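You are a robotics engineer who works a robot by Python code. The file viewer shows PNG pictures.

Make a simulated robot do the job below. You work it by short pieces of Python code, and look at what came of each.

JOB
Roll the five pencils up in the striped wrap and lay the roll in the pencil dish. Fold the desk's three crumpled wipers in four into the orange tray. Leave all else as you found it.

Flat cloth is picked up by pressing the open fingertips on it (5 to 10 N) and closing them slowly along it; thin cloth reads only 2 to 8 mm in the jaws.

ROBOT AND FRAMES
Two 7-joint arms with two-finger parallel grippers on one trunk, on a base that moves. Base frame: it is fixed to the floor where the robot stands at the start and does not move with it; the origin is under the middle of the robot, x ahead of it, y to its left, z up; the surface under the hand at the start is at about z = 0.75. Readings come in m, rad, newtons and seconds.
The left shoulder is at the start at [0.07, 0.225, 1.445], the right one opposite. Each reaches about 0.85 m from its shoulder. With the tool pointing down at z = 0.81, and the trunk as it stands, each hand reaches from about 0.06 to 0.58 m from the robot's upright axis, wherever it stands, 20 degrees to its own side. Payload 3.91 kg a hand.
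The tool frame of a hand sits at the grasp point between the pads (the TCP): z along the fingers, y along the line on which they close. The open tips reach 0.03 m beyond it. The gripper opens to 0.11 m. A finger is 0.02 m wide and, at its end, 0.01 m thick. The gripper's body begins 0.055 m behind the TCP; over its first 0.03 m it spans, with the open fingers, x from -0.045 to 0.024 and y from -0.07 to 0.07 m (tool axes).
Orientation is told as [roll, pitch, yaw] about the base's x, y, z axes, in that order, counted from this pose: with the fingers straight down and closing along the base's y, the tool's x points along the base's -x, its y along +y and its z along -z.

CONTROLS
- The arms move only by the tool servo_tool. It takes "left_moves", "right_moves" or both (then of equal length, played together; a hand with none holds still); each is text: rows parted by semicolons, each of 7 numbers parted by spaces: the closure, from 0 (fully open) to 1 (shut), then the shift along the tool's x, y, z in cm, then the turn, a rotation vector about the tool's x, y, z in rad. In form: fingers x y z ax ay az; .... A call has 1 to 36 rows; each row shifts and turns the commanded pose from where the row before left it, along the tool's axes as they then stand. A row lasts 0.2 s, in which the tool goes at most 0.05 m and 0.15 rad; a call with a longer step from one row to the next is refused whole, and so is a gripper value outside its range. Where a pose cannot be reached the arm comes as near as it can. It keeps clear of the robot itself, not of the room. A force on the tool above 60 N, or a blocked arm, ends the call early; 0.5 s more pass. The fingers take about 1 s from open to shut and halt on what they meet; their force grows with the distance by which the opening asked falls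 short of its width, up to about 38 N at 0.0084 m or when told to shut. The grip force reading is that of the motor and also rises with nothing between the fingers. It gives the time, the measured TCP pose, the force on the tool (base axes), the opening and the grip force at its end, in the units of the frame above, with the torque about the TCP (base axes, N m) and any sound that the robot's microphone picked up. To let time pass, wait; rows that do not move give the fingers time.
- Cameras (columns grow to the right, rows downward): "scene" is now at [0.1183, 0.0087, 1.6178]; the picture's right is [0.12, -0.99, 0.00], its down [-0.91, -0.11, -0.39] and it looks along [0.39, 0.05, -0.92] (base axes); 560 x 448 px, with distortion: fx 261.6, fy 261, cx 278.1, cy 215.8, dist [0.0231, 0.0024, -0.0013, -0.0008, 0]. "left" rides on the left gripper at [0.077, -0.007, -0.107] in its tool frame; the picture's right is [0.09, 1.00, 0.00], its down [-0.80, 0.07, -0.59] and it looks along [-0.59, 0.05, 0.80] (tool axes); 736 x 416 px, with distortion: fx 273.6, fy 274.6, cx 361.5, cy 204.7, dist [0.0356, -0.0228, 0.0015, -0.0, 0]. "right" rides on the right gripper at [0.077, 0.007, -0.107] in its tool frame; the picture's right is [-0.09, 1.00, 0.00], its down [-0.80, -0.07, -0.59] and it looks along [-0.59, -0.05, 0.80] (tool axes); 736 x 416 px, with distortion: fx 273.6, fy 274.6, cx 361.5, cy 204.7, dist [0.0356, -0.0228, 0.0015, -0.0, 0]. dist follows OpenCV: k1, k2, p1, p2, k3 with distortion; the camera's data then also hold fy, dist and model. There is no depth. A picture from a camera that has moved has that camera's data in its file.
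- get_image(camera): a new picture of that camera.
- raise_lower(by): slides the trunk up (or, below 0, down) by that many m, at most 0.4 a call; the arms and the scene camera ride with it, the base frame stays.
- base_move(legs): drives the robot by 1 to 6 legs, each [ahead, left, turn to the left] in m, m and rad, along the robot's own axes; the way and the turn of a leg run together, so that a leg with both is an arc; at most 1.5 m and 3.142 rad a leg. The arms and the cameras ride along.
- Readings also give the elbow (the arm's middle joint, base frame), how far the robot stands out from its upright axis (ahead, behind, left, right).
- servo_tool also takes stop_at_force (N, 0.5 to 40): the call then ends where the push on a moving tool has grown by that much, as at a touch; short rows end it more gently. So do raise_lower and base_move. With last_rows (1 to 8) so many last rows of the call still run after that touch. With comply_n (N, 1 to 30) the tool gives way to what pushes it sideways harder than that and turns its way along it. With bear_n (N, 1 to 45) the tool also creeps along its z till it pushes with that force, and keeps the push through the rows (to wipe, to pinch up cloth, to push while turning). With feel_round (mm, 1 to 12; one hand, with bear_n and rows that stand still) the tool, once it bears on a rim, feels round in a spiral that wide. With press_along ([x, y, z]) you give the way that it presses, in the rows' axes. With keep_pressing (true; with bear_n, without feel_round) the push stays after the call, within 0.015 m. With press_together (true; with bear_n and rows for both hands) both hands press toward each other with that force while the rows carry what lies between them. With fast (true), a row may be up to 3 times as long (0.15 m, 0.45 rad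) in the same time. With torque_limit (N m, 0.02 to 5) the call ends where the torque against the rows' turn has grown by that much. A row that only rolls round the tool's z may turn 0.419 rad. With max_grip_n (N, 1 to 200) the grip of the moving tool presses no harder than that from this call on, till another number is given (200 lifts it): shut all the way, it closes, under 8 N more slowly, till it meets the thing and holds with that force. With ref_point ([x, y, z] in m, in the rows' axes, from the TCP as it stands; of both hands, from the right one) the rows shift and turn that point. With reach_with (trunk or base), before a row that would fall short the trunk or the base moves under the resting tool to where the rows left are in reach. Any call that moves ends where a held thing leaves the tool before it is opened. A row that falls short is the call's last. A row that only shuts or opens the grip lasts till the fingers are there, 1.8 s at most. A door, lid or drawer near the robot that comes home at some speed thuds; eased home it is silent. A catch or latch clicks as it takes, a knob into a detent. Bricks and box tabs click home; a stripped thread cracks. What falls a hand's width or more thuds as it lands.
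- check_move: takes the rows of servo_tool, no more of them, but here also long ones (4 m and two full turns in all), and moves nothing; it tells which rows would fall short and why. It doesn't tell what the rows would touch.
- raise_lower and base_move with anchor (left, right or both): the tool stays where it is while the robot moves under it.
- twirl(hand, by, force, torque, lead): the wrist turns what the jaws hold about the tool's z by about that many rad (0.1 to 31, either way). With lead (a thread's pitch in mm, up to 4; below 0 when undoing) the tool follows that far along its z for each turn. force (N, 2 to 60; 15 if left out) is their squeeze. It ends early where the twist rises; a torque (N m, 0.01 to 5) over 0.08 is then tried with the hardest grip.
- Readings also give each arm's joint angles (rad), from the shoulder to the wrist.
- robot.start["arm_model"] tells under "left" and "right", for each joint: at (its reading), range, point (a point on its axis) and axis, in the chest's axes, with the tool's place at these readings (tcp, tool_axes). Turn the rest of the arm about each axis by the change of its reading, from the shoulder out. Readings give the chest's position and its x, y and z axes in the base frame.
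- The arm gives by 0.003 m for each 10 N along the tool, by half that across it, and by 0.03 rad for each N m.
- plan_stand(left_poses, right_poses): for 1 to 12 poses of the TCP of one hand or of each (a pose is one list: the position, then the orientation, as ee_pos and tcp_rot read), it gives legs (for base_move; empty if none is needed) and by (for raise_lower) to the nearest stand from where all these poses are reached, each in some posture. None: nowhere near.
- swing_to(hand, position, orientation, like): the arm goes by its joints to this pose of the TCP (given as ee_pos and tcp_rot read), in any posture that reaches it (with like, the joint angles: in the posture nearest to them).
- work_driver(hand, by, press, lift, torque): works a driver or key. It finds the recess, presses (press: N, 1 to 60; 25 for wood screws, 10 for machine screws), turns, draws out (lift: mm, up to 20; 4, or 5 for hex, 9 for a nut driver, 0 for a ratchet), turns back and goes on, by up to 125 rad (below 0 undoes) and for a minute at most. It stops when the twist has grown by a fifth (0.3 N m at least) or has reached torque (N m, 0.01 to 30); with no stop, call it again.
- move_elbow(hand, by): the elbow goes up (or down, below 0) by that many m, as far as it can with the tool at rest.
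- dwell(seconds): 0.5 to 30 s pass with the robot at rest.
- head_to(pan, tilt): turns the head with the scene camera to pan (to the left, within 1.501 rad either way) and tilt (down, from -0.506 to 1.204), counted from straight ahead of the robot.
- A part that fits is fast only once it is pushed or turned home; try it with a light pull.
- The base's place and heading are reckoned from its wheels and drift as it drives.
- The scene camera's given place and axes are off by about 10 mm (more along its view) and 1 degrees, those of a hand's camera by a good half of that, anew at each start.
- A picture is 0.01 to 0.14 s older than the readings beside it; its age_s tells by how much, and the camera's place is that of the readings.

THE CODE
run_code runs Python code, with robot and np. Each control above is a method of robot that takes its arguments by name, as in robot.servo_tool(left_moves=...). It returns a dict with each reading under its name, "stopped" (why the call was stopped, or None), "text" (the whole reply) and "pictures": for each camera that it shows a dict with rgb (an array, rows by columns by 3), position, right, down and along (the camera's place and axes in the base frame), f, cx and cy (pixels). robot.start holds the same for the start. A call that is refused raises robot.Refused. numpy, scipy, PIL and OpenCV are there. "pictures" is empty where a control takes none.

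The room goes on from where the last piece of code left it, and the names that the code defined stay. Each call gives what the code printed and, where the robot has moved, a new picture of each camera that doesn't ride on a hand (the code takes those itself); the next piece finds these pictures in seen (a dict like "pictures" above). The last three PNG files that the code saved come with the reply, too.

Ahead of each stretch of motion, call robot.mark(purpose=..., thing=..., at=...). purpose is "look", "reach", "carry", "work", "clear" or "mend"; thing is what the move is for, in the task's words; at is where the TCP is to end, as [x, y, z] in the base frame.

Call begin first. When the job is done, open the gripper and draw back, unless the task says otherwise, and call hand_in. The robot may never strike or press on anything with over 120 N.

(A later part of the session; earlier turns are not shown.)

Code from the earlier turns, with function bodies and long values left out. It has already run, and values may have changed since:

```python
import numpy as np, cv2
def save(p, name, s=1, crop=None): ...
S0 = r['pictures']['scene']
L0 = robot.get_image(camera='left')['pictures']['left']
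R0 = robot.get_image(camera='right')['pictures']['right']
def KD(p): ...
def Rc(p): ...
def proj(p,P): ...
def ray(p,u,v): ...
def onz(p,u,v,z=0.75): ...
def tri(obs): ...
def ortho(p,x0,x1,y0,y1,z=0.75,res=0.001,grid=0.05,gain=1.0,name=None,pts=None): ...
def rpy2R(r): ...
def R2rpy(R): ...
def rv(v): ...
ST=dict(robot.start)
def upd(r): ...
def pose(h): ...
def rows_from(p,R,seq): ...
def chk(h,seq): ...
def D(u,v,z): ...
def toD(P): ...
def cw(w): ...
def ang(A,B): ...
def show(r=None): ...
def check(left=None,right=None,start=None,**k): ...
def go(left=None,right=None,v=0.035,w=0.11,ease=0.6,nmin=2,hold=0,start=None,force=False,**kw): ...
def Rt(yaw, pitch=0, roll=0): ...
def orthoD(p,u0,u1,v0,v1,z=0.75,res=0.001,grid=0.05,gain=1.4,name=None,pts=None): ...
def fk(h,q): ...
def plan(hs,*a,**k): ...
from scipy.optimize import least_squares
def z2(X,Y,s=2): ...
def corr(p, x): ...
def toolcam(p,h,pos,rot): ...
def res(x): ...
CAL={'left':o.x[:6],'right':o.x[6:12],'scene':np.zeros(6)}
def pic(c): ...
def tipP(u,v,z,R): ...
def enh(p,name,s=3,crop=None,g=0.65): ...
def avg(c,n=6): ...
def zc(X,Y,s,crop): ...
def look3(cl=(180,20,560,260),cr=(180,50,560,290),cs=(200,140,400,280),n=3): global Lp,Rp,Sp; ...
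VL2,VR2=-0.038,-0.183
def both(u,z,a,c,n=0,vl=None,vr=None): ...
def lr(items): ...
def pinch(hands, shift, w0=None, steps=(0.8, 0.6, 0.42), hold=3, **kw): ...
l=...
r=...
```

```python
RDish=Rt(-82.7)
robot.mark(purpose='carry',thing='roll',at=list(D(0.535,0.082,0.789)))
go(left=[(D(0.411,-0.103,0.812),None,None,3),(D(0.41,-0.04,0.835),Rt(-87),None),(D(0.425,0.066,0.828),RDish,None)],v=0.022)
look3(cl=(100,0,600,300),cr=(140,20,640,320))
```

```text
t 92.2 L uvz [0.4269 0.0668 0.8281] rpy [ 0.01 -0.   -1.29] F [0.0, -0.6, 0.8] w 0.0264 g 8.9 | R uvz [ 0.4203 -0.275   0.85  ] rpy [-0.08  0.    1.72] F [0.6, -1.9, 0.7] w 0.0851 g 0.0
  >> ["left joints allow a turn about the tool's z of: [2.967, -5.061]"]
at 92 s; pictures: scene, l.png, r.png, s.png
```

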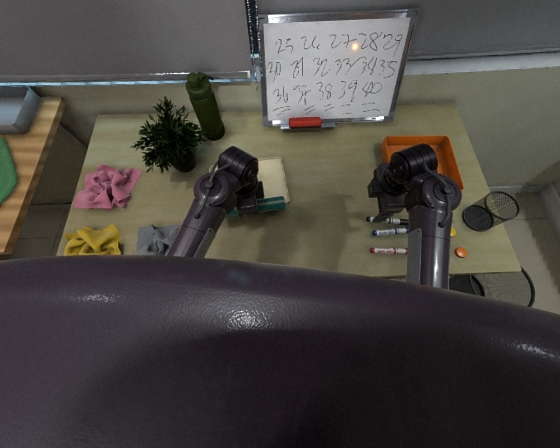

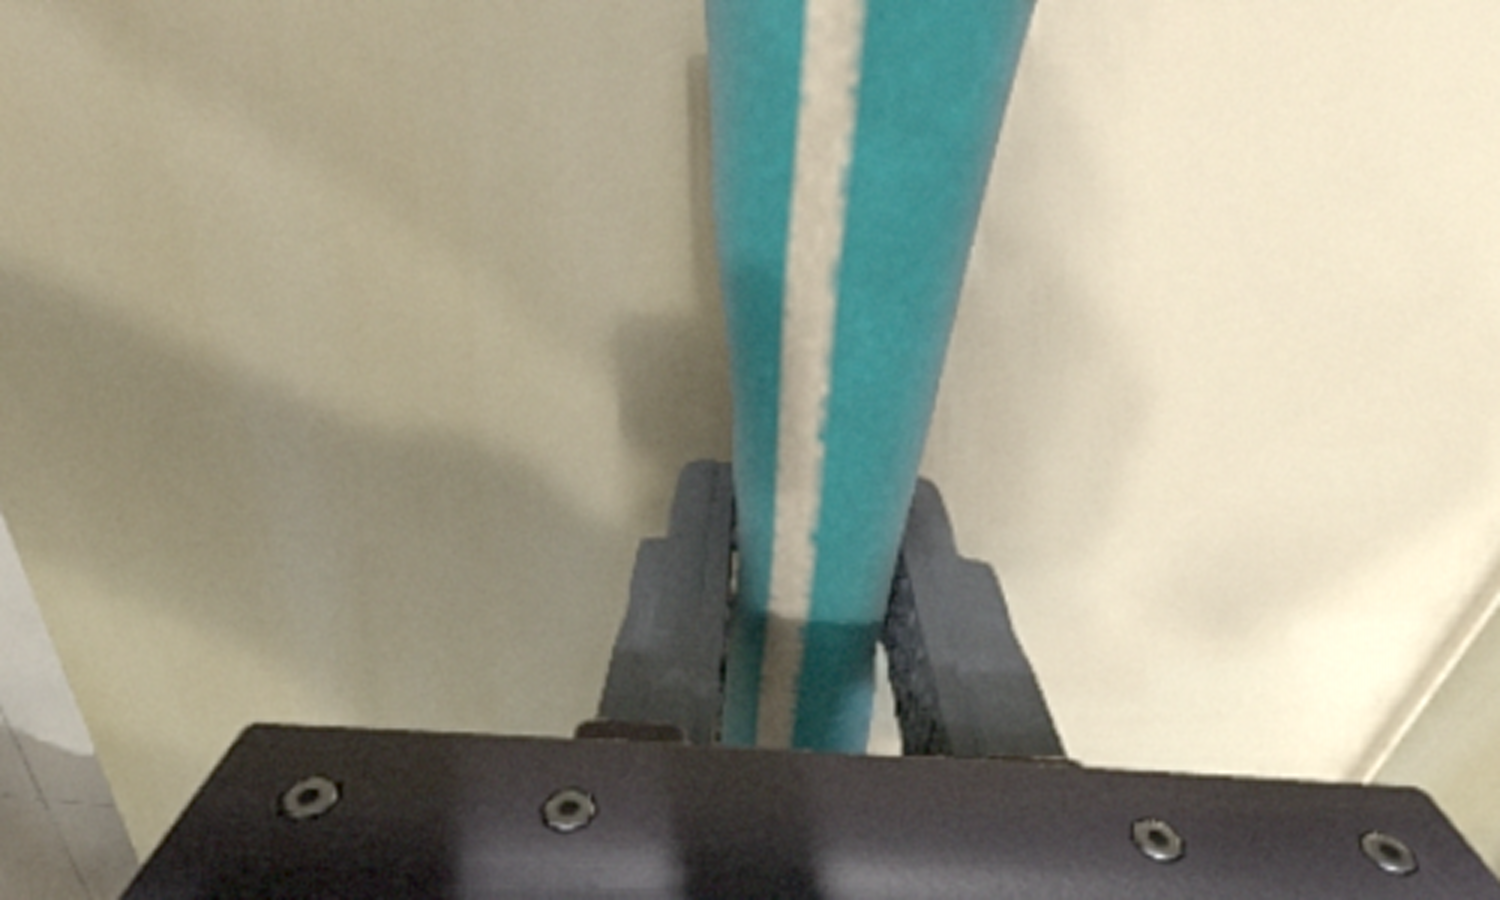

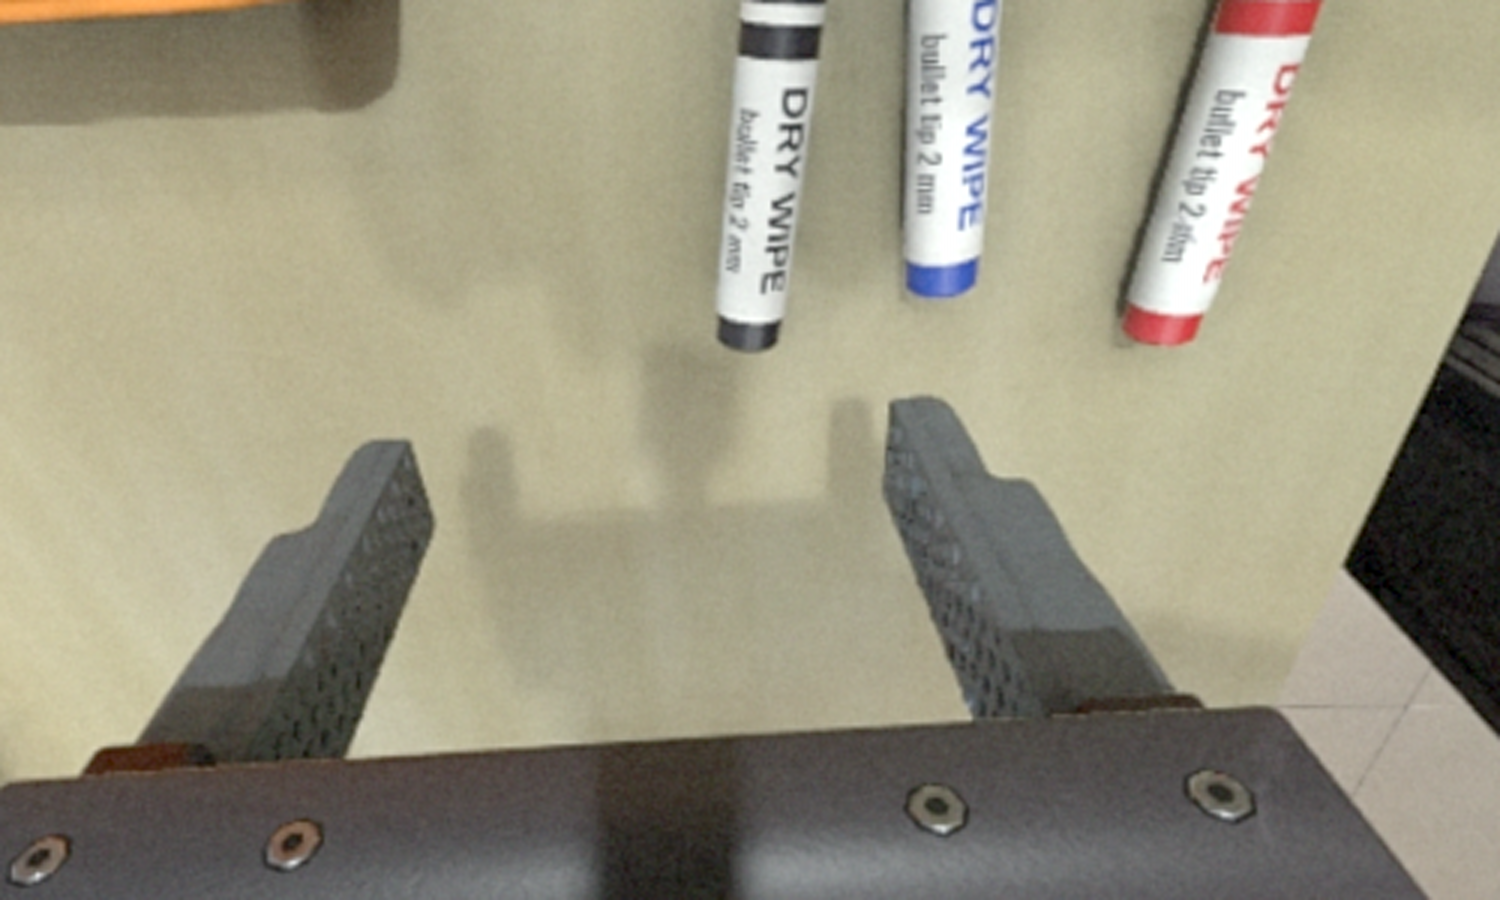

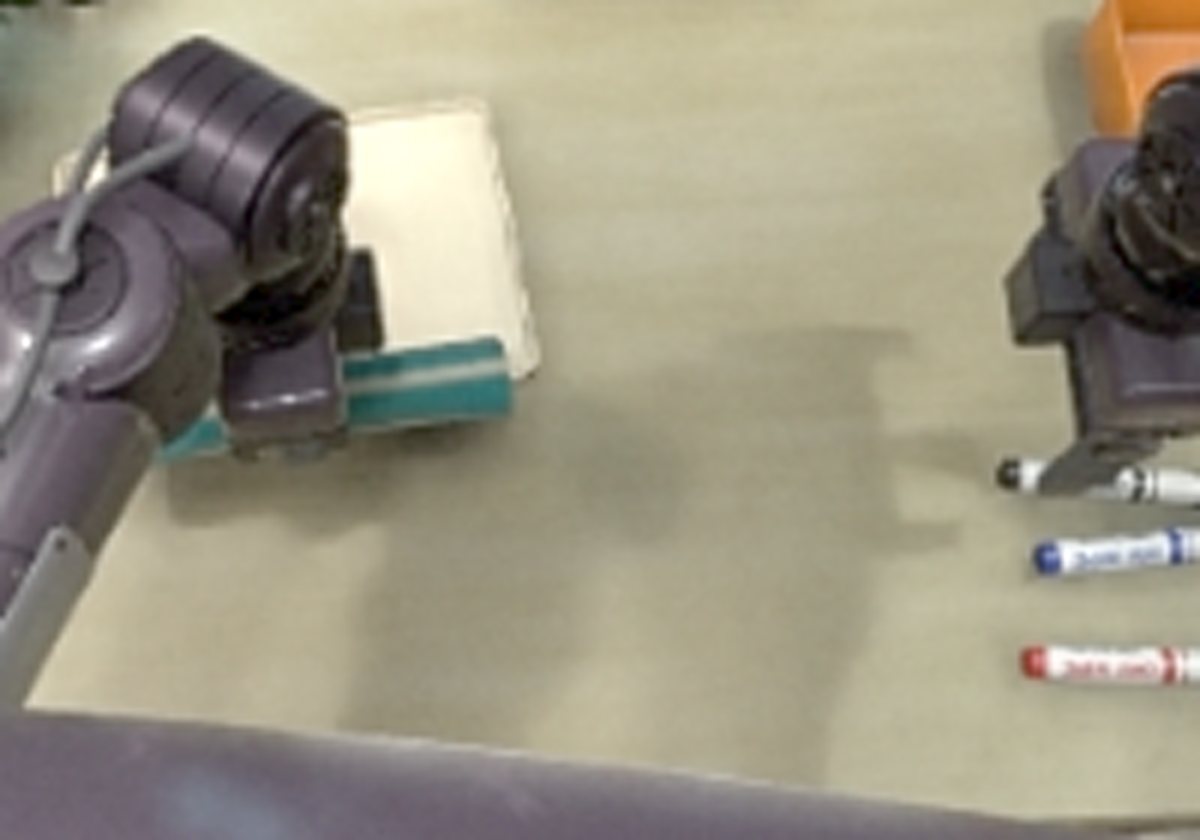

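```python
go(left=[(D(0.455,0.071,0.817),None,None),(D(0.485,0.075,0.804),None,None),(D(0.517,0.079,0.794),None,None),(D(0.54,0.082,0.7893),None,None)],v=0.012,ease=0.6)
look3(cl=(100,0,600,300),cr=(140,20,640,320))
```

```text
t 94.7 L uvz [0.5385 0.0803 0.7915] rpy [ 0.   -0.   -1.29] F [-7.1, -0.3, 9.0] w 0.0264 g 9.4 | R uvz [ 0.4196 -0.275   0.8501] rpy [-0.08  0.    1.72] F [-1.7, -1.9, 1.2] w 0.0851 g 0.0
  >> ["left joints allow a turn about the tool's z of: [4.363, -1.745]"]
at 95 s; pictures: scene, l.png, r.png, s.png
```

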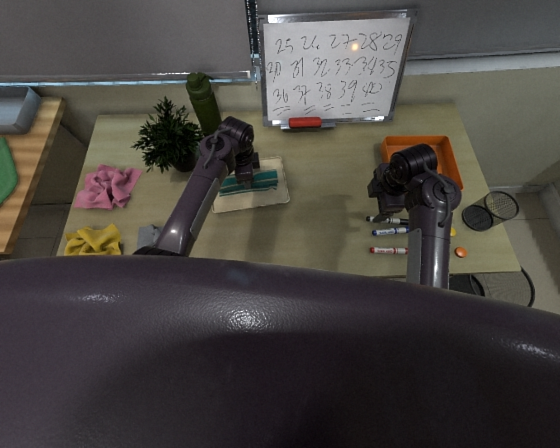

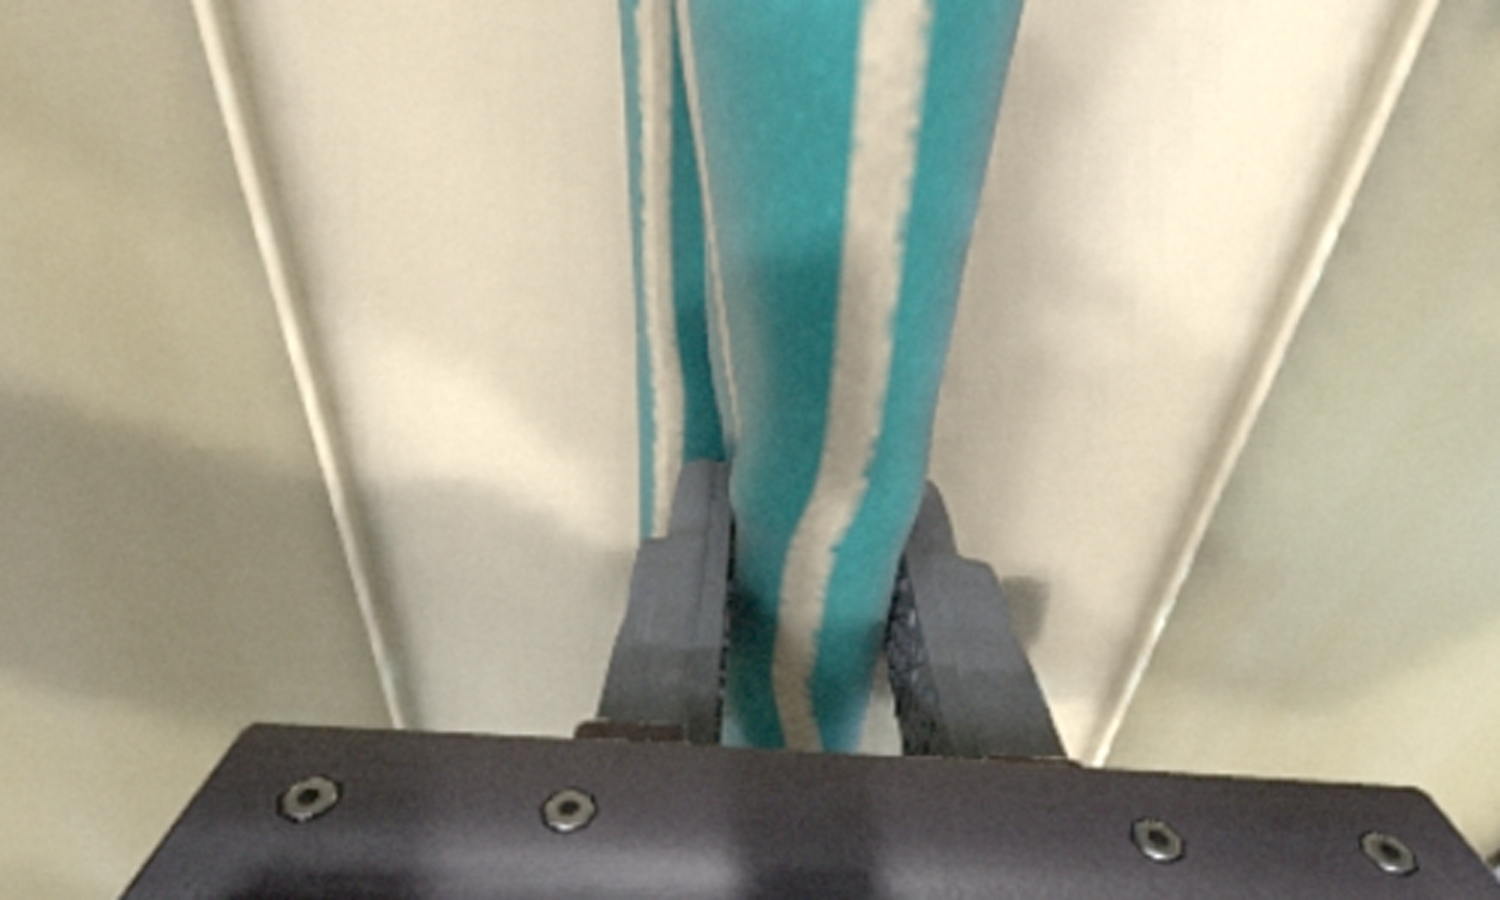

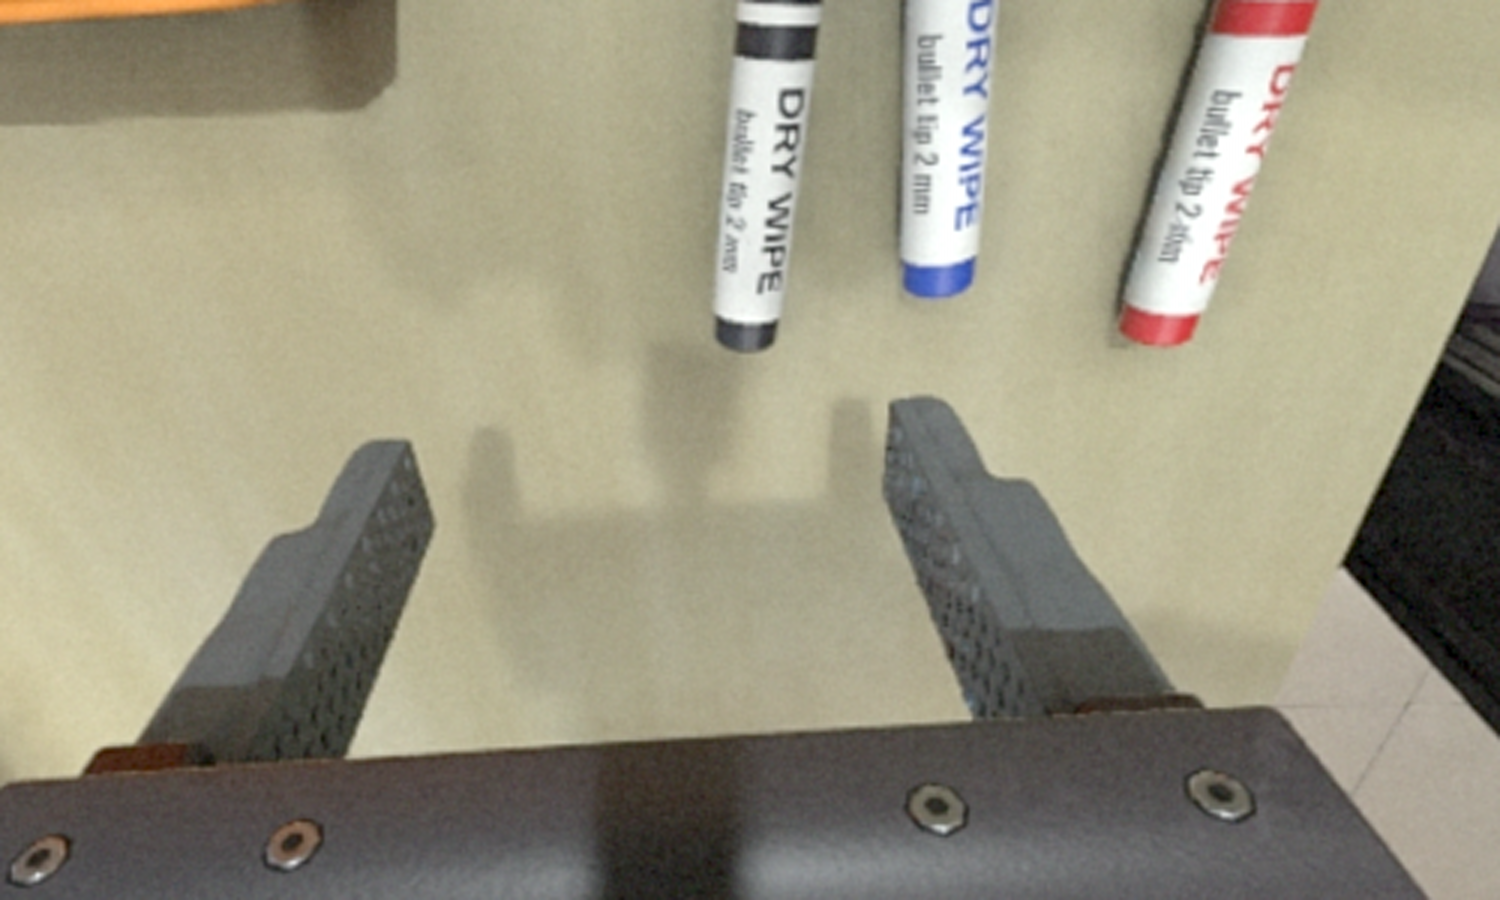

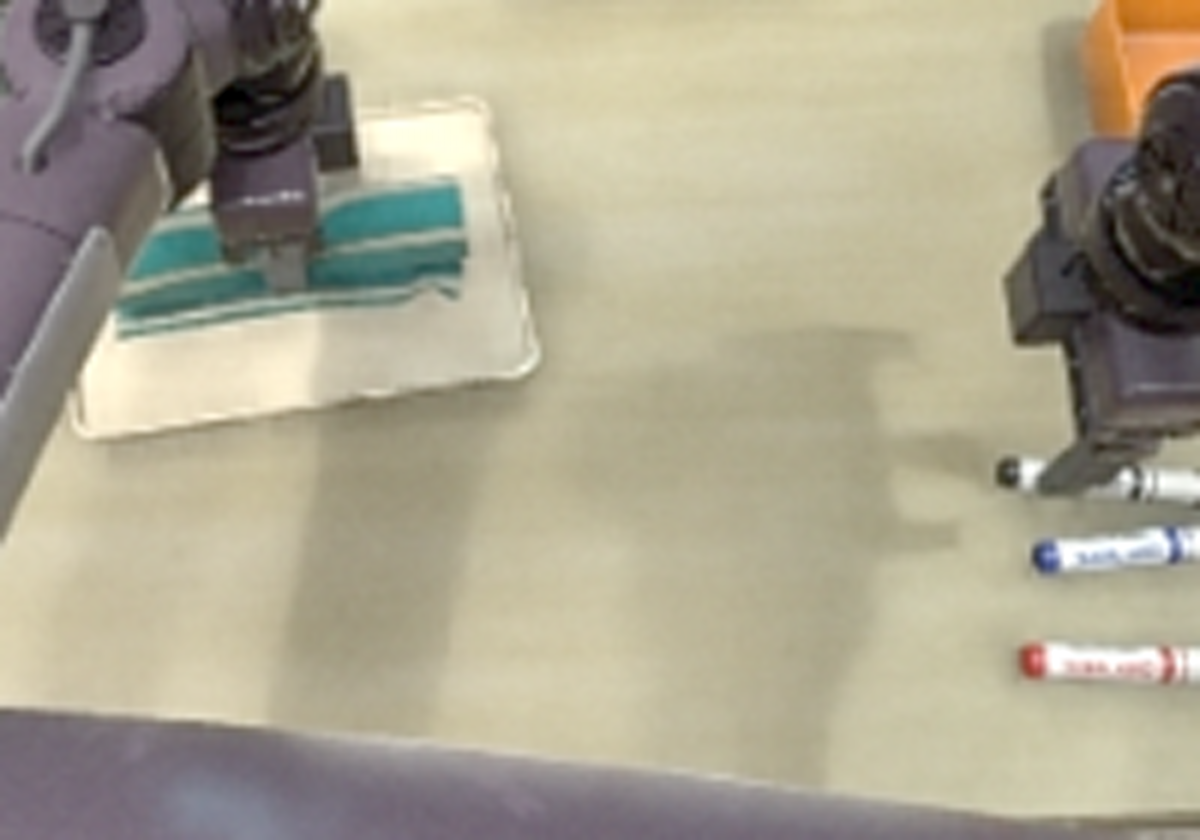

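```python
st={'left':(D(0.54,0.082,0.7893),RDish)}
def Rr_(a): return RDish@rv([np.radians(a),0,0])
fw=RDish[:,1]   # away from me, across the roll
T0=D(0.5385,0.0805,0.0)
def tp(s,z,a): return T0+fw*s+np.array([0,0,z])-0.03*Rr_(a)[:,2]
robot.mark(purpose='work',thing='roll',at=list(tp(-0.005,0.7695,-30)))
go(left=[(tp(-0.001,0.7635,-6),Rr_(-6),None,1.5),(tp(-0.005,0.7695,-30),Rr_(-30),None,5)],start=st,ease=0.6)
look3(cl=(100,0,600,300))
```

```text
t 96.5 L uvz [0.5186 0.0777 0.7943] rpy [ 0.53 -0.   -1.29] F [0.1, 0.8, 1.0] w 0.0264 g 8.7 | R uvz [ 0.4203 -0.2744  0.8501] rpy [-0.08  0.    1.72] F [-0.7, -2.0, 0.7] w 0.0851 g 0.1
  >> ["left joints allow a turn about the tool's z of: [4.538, -1.571]"]
at 97 s; pictures: scene, l.png, r.png, s.png
```

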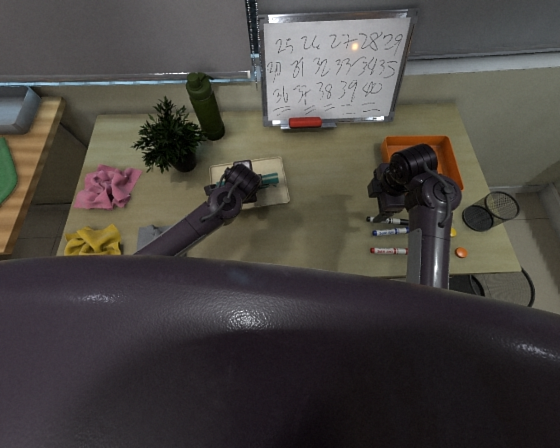

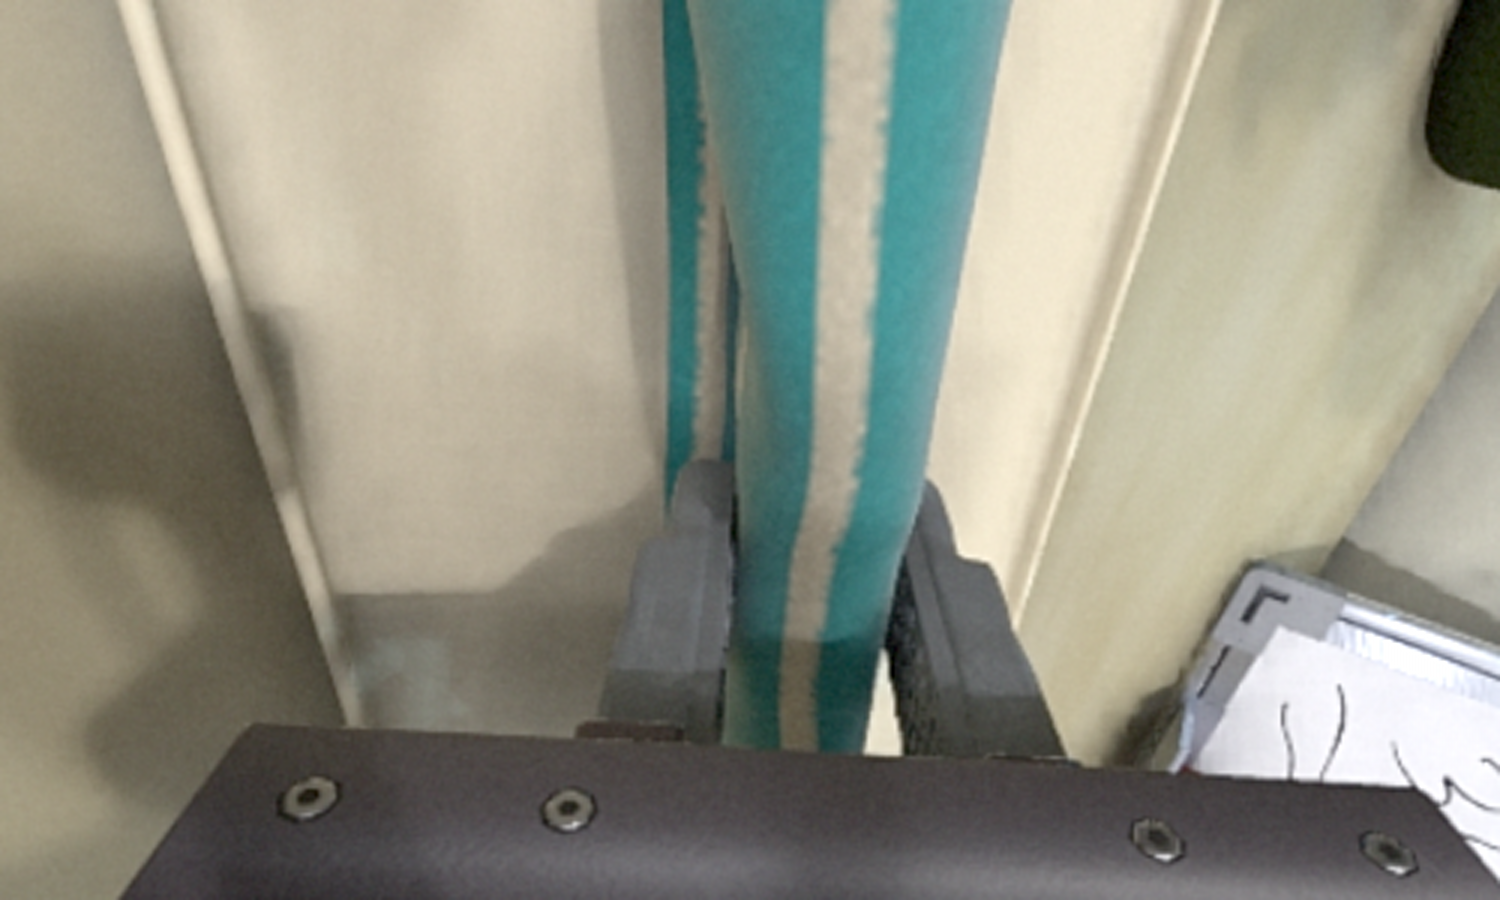

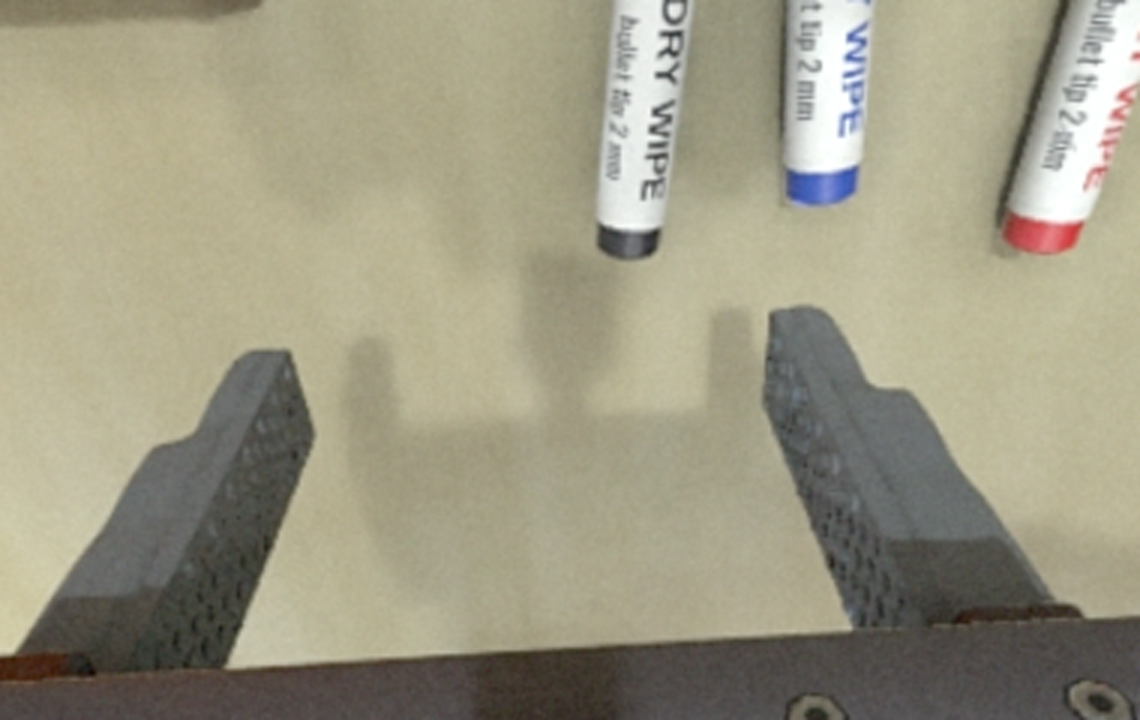

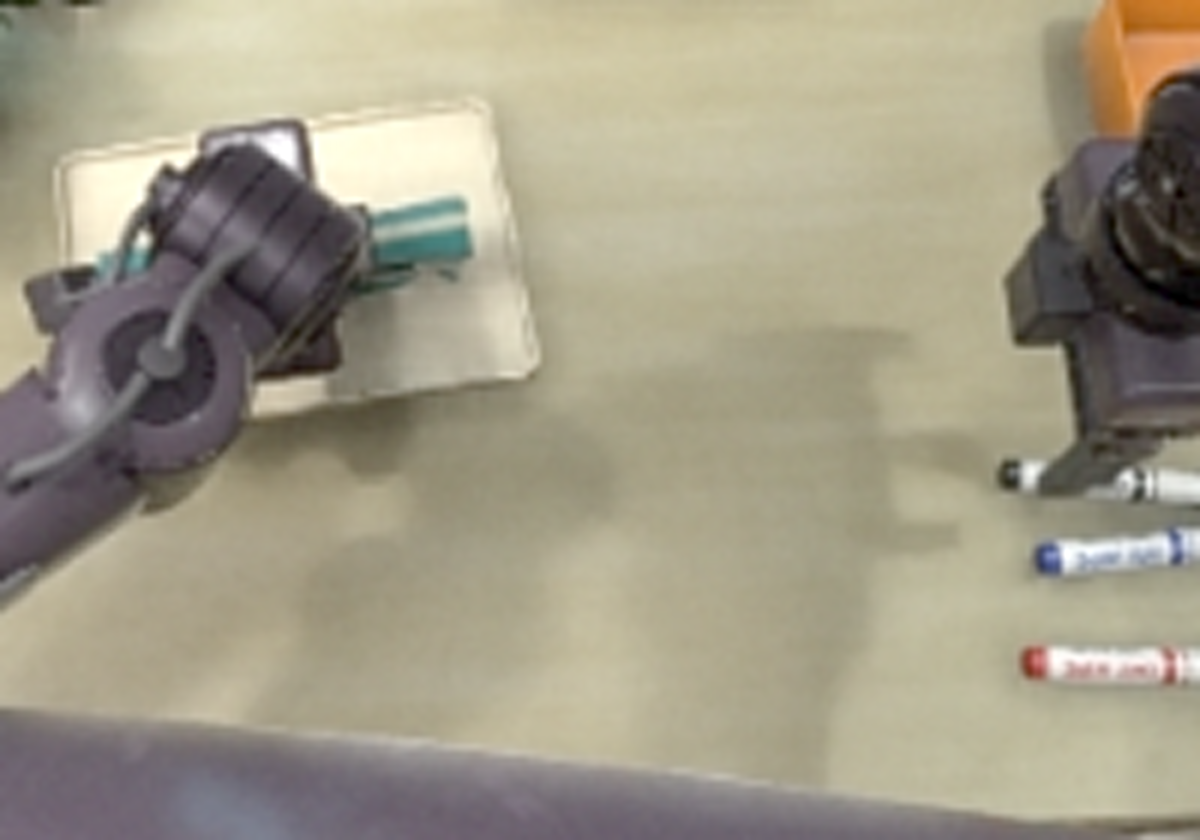

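```python
robot.mark(purpose='clear',thing='roll',at=list(tp(-0.04,0.83,-15)))
go(left=[(tp(-0.0145,0.7785,-30),None,cw(0.06),7)],ease=0,hold=1,max_grip_n=200)
go(left=[(tp(-0.028,0.803,-27),Rr_(-27),cw(0.066),2.5),(tp(-0.035,0.85,-12),Rr_(-12),None)],v=0.018)
look3(); enh(Lp,'l.png',2)
```

```text
t 99.0 L uvz [0.5093 0.076  0.8042] rpy [ 0.53 -0.01 -1.29] F [-0.8, 1.5, -0.5] w 0.0604 g 0.1 | R uvz [ 0.4203 -0.2746  0.8501] rpy [-0.08  0.    1.72] F [-0.7, -2.0, 0.8] w 0.0851 g 0.1
  >> ["left joints allow a turn about the tool's z of: [4.538, -1.745]"]
t 100.7 L uvz [0.498  0.0749 0.8799] rpy [ 0.22  0.   -1.3 ] F [-0.2, -0.9, -0.7] w 0.0663 g 0.1 | R uvz [ 0.4203 -0.2748  0.8501] rpy [-0.08  0.    1.72] F [0.1, -2.5, 0.1] w 0.0851 g 0.0
  >> ["left joints allow a turn about the tool's z of: [3.142, -5.061]"]
at 101 s; pictures: scene, r.png, s.png, l.png
```

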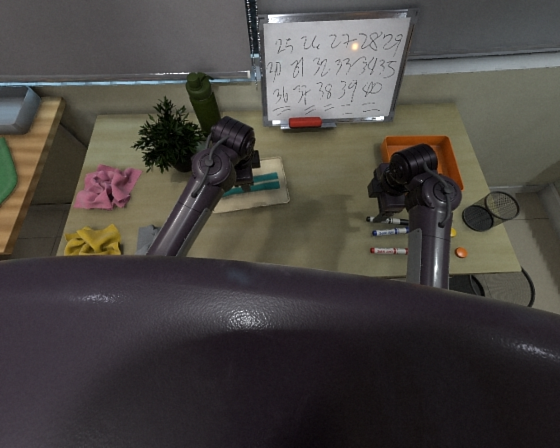

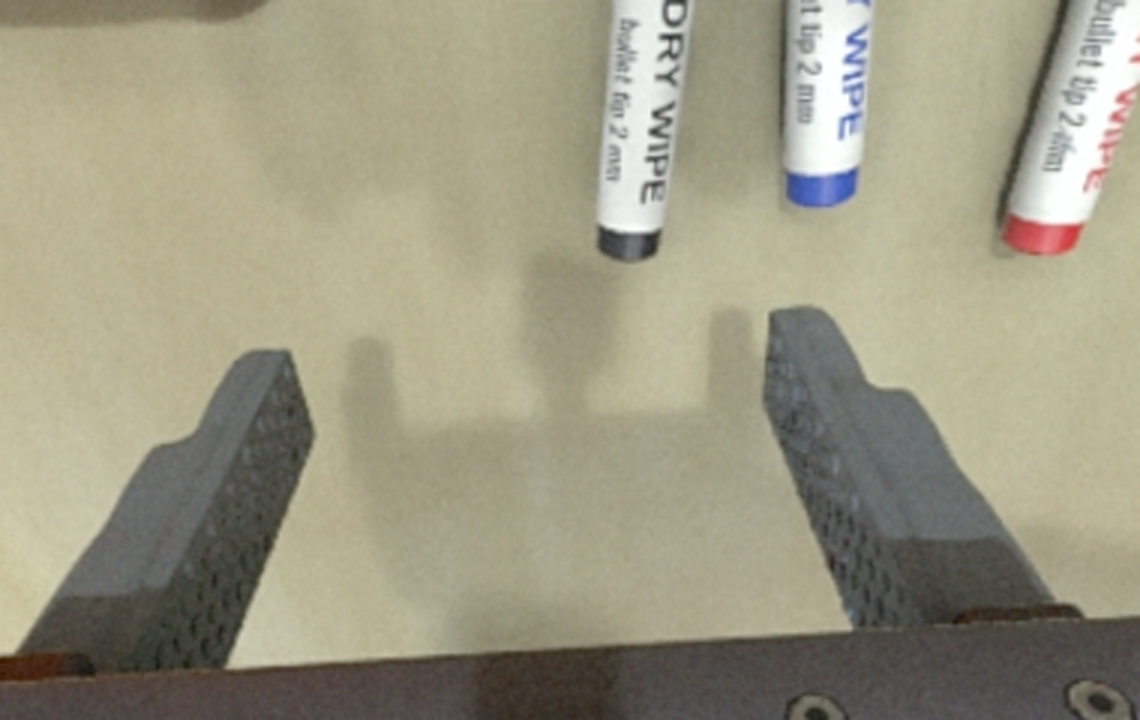

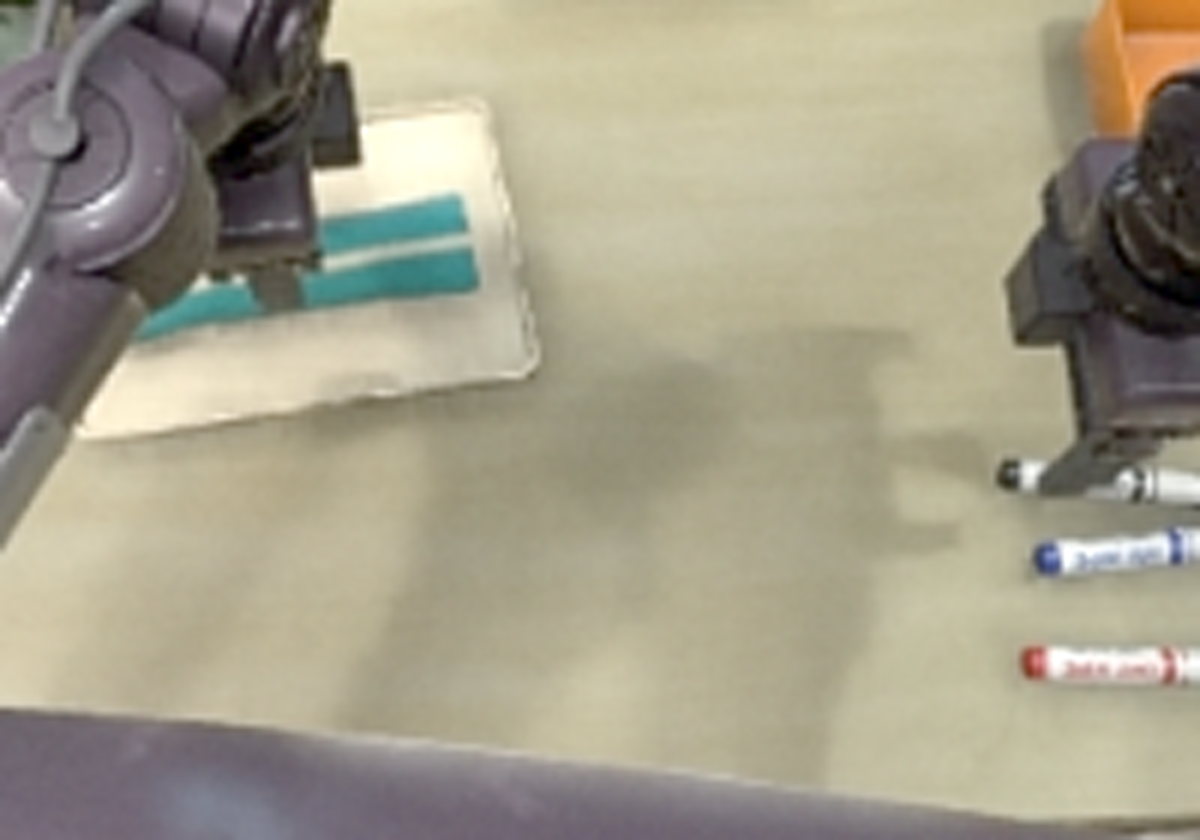

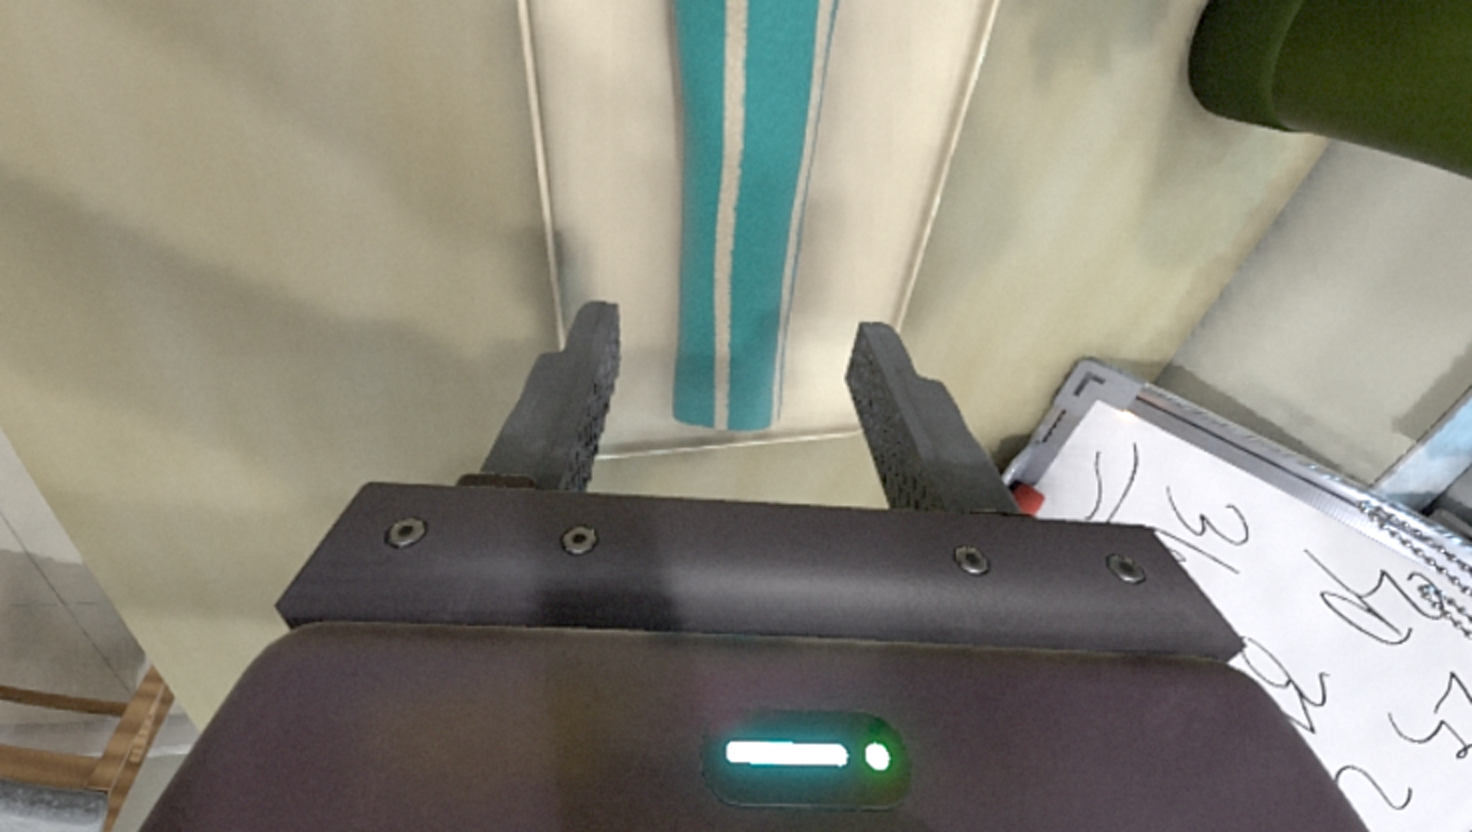

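```python
Sraw=avg('scene',10)
enh(Sraw,'s.png',8,(55,150,215,270),g=0.8)
enh(Sraw,'s2.png',6,(330,120,540,290),g=0.8)
print(ST['robot x, y, heading'],ST['head pan, tilt'],Sraw['position'])
```

```text
[0.0009, -0.0015, -0.001] [0.117, 1.164] [0.1185 0.0073 1.4873]
at 101 s; pictures: s.png, s2.png
```

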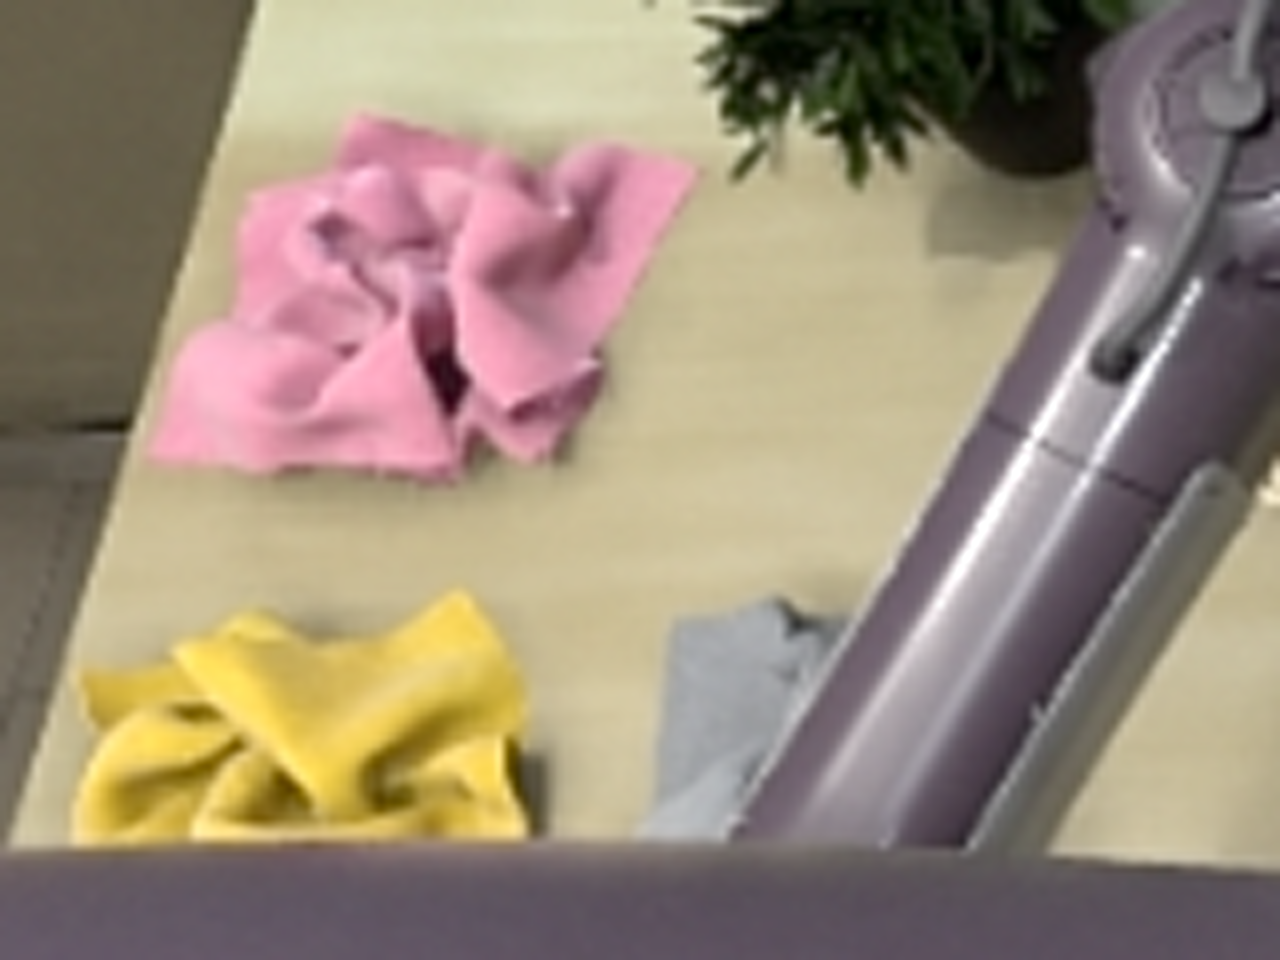

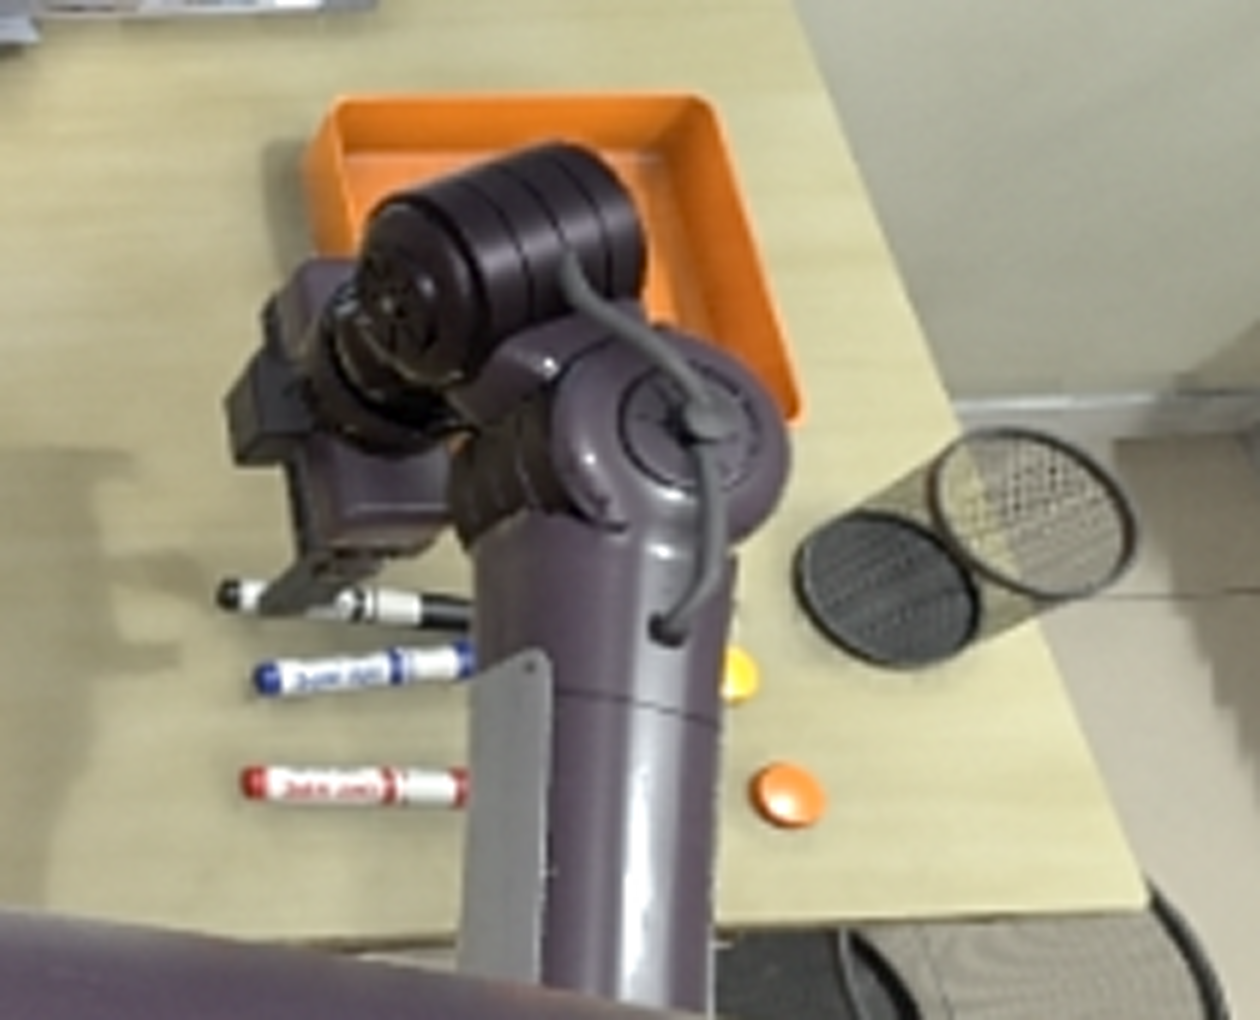

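```python
L0c=corr(L0,CAL['left']);R0c=corr(R0,CAL['right'])
c1=(55,150);c2=(330,120);c3=(200,140)
OB=[(Sraw,D(0.3114,-0.268,0.758),zc(241,783,6,c2)),(Sraw,D(0.3618,-0.2826,0.7585),zc(252,680,6,c2)),
 (Sraw,onz(L0c,*z2(515,52),0.761),zc(80,434,6,c3)),(Sraw,onz(L0c,*z2(617,347),0.761),zc(58,164,6,c3)),(Sraw,onz(L0c,*z2(299,403),0.761),zc(484,102,6,c3)),
 (Sraw,onz(L0c,*z2(958,314),0.753),zc(699,166,8,c1)),(Sraw,onz(L0c,*z2(1365,73),0.753),zc(149,460,8,c1)),(Sraw,onz(L0c,*z2(1174,337),0.753),zc(358,114,8,c1)),
 (S0,D(0.4685,0.1386,0.7596),zc(705,539,3,(0,40))),(S0,D(0.5162,-0.0176,0.755),zc(838,499,3,(0,40))),(S0,onz(R0c,*z2(77,375),0.758),zc(1281,614,3,(0,40)))]
f=lambda x: np.r_[np.concatenate([(proj(corr(p,x),P)[0]-uv)/0.5 for p,P,uv in OB]),x/np.array([.007,.007,.01,.015,.015,.015])]
o=least_squares(f,np.zeros(6),x_scale=1e-3); print(np.round(o.x,4),np.round(o.fun[:-6]*0.5,1))
CAL['scene']=o.x
Sc=corr(Sraw,o.x); S0c=corr(S0,o.x)
for n,a,b in (('FL',(338,98),(1120,363)),('FR',(706,98),(1281,361)),('NR',(803,418),(1313,509))):
    X,e=tri([(Sc,*zc(*a,6,c2)),(S0c,*zc(*b,3,(0,40)))]); print(n,toD(X),e)
print('floor FL',toD(onz(Sc,*zc(346,153,6,c2),0.753)),'floor FR',toD(onz(Sc,*zc(664,153,6,c2),0.753)))
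for z in (0.79,0.80,0.81): print(z,toD(onz(Sc,*zc(338,98,6,c2),z)),toD(onz(Sc,*zc(706,98,6,c2),z)),toD(onz(Sc,*zc(803,418,6,c2),z)))
print('desk NR',toD(onz(Sc,*zc(1150,908,6,c2))),'left edge',toD(onz(Sc,*zc(258,0,8,c1))),toD(onz(Sc,*zc(8,845,8,c1))))
orthoD(S0c,0.15,0.9,-0.75,1.0,res=0.0012,name='s.png')
```

```text
[ 0.0073 -0.0005  0.0145 -0.0092 -0.0172 -0.0047] [ 0.  -0.3  0.6 -0.4 -0.2  0.1  1.  -0.6 -0.5  0.3  0.1  0.2  0.4 -0.2
 -1.   0.7 -0.  -0.5  0.1 -0.2 -0.5  0.9]
FL [ 0.6581 -0.3558  0.811 ] [array([0.3, 0.1]), array([-0.2, -0.1])]
FR [ 0.6744 -0.5646  0.7799] [array([0.2, 0.1]), array([-0.2, -0.1])]
NR [ 0.4535 -0.5194  0.8322] [array([0.2, 0.2]), array([-0.2, -0.2])]
floor FL [ 0.6678 -0.3823  0.753 ] floor FR [ 0.6603 -0.5534  0.753 ]
0.79 [ 0.6755 -0.3657  0.79  ] [ 0.6668 -0.5562  0.79  ] [ 0.4758 -0.5519  0.79  ]
0.8 [ 0.6674 -0.3606  0.8   ] [ 0.6589 -0.5483  0.8   ] [ 0.4707 -0.5441  0.8   ]
0.81 [ 0.6594 -0.3555  0.81  ] [ 0.6509 -0.5404  0.81  ] [ 0.4655 -0.5363  0.81  ]
desk NR [ 0.2459 -0.6602  0.75  ] left edge [0.6824 0.6172 0.75  ] [0.3225 0.6122 0.75  ]
at 101 s; pictures: s.png
```

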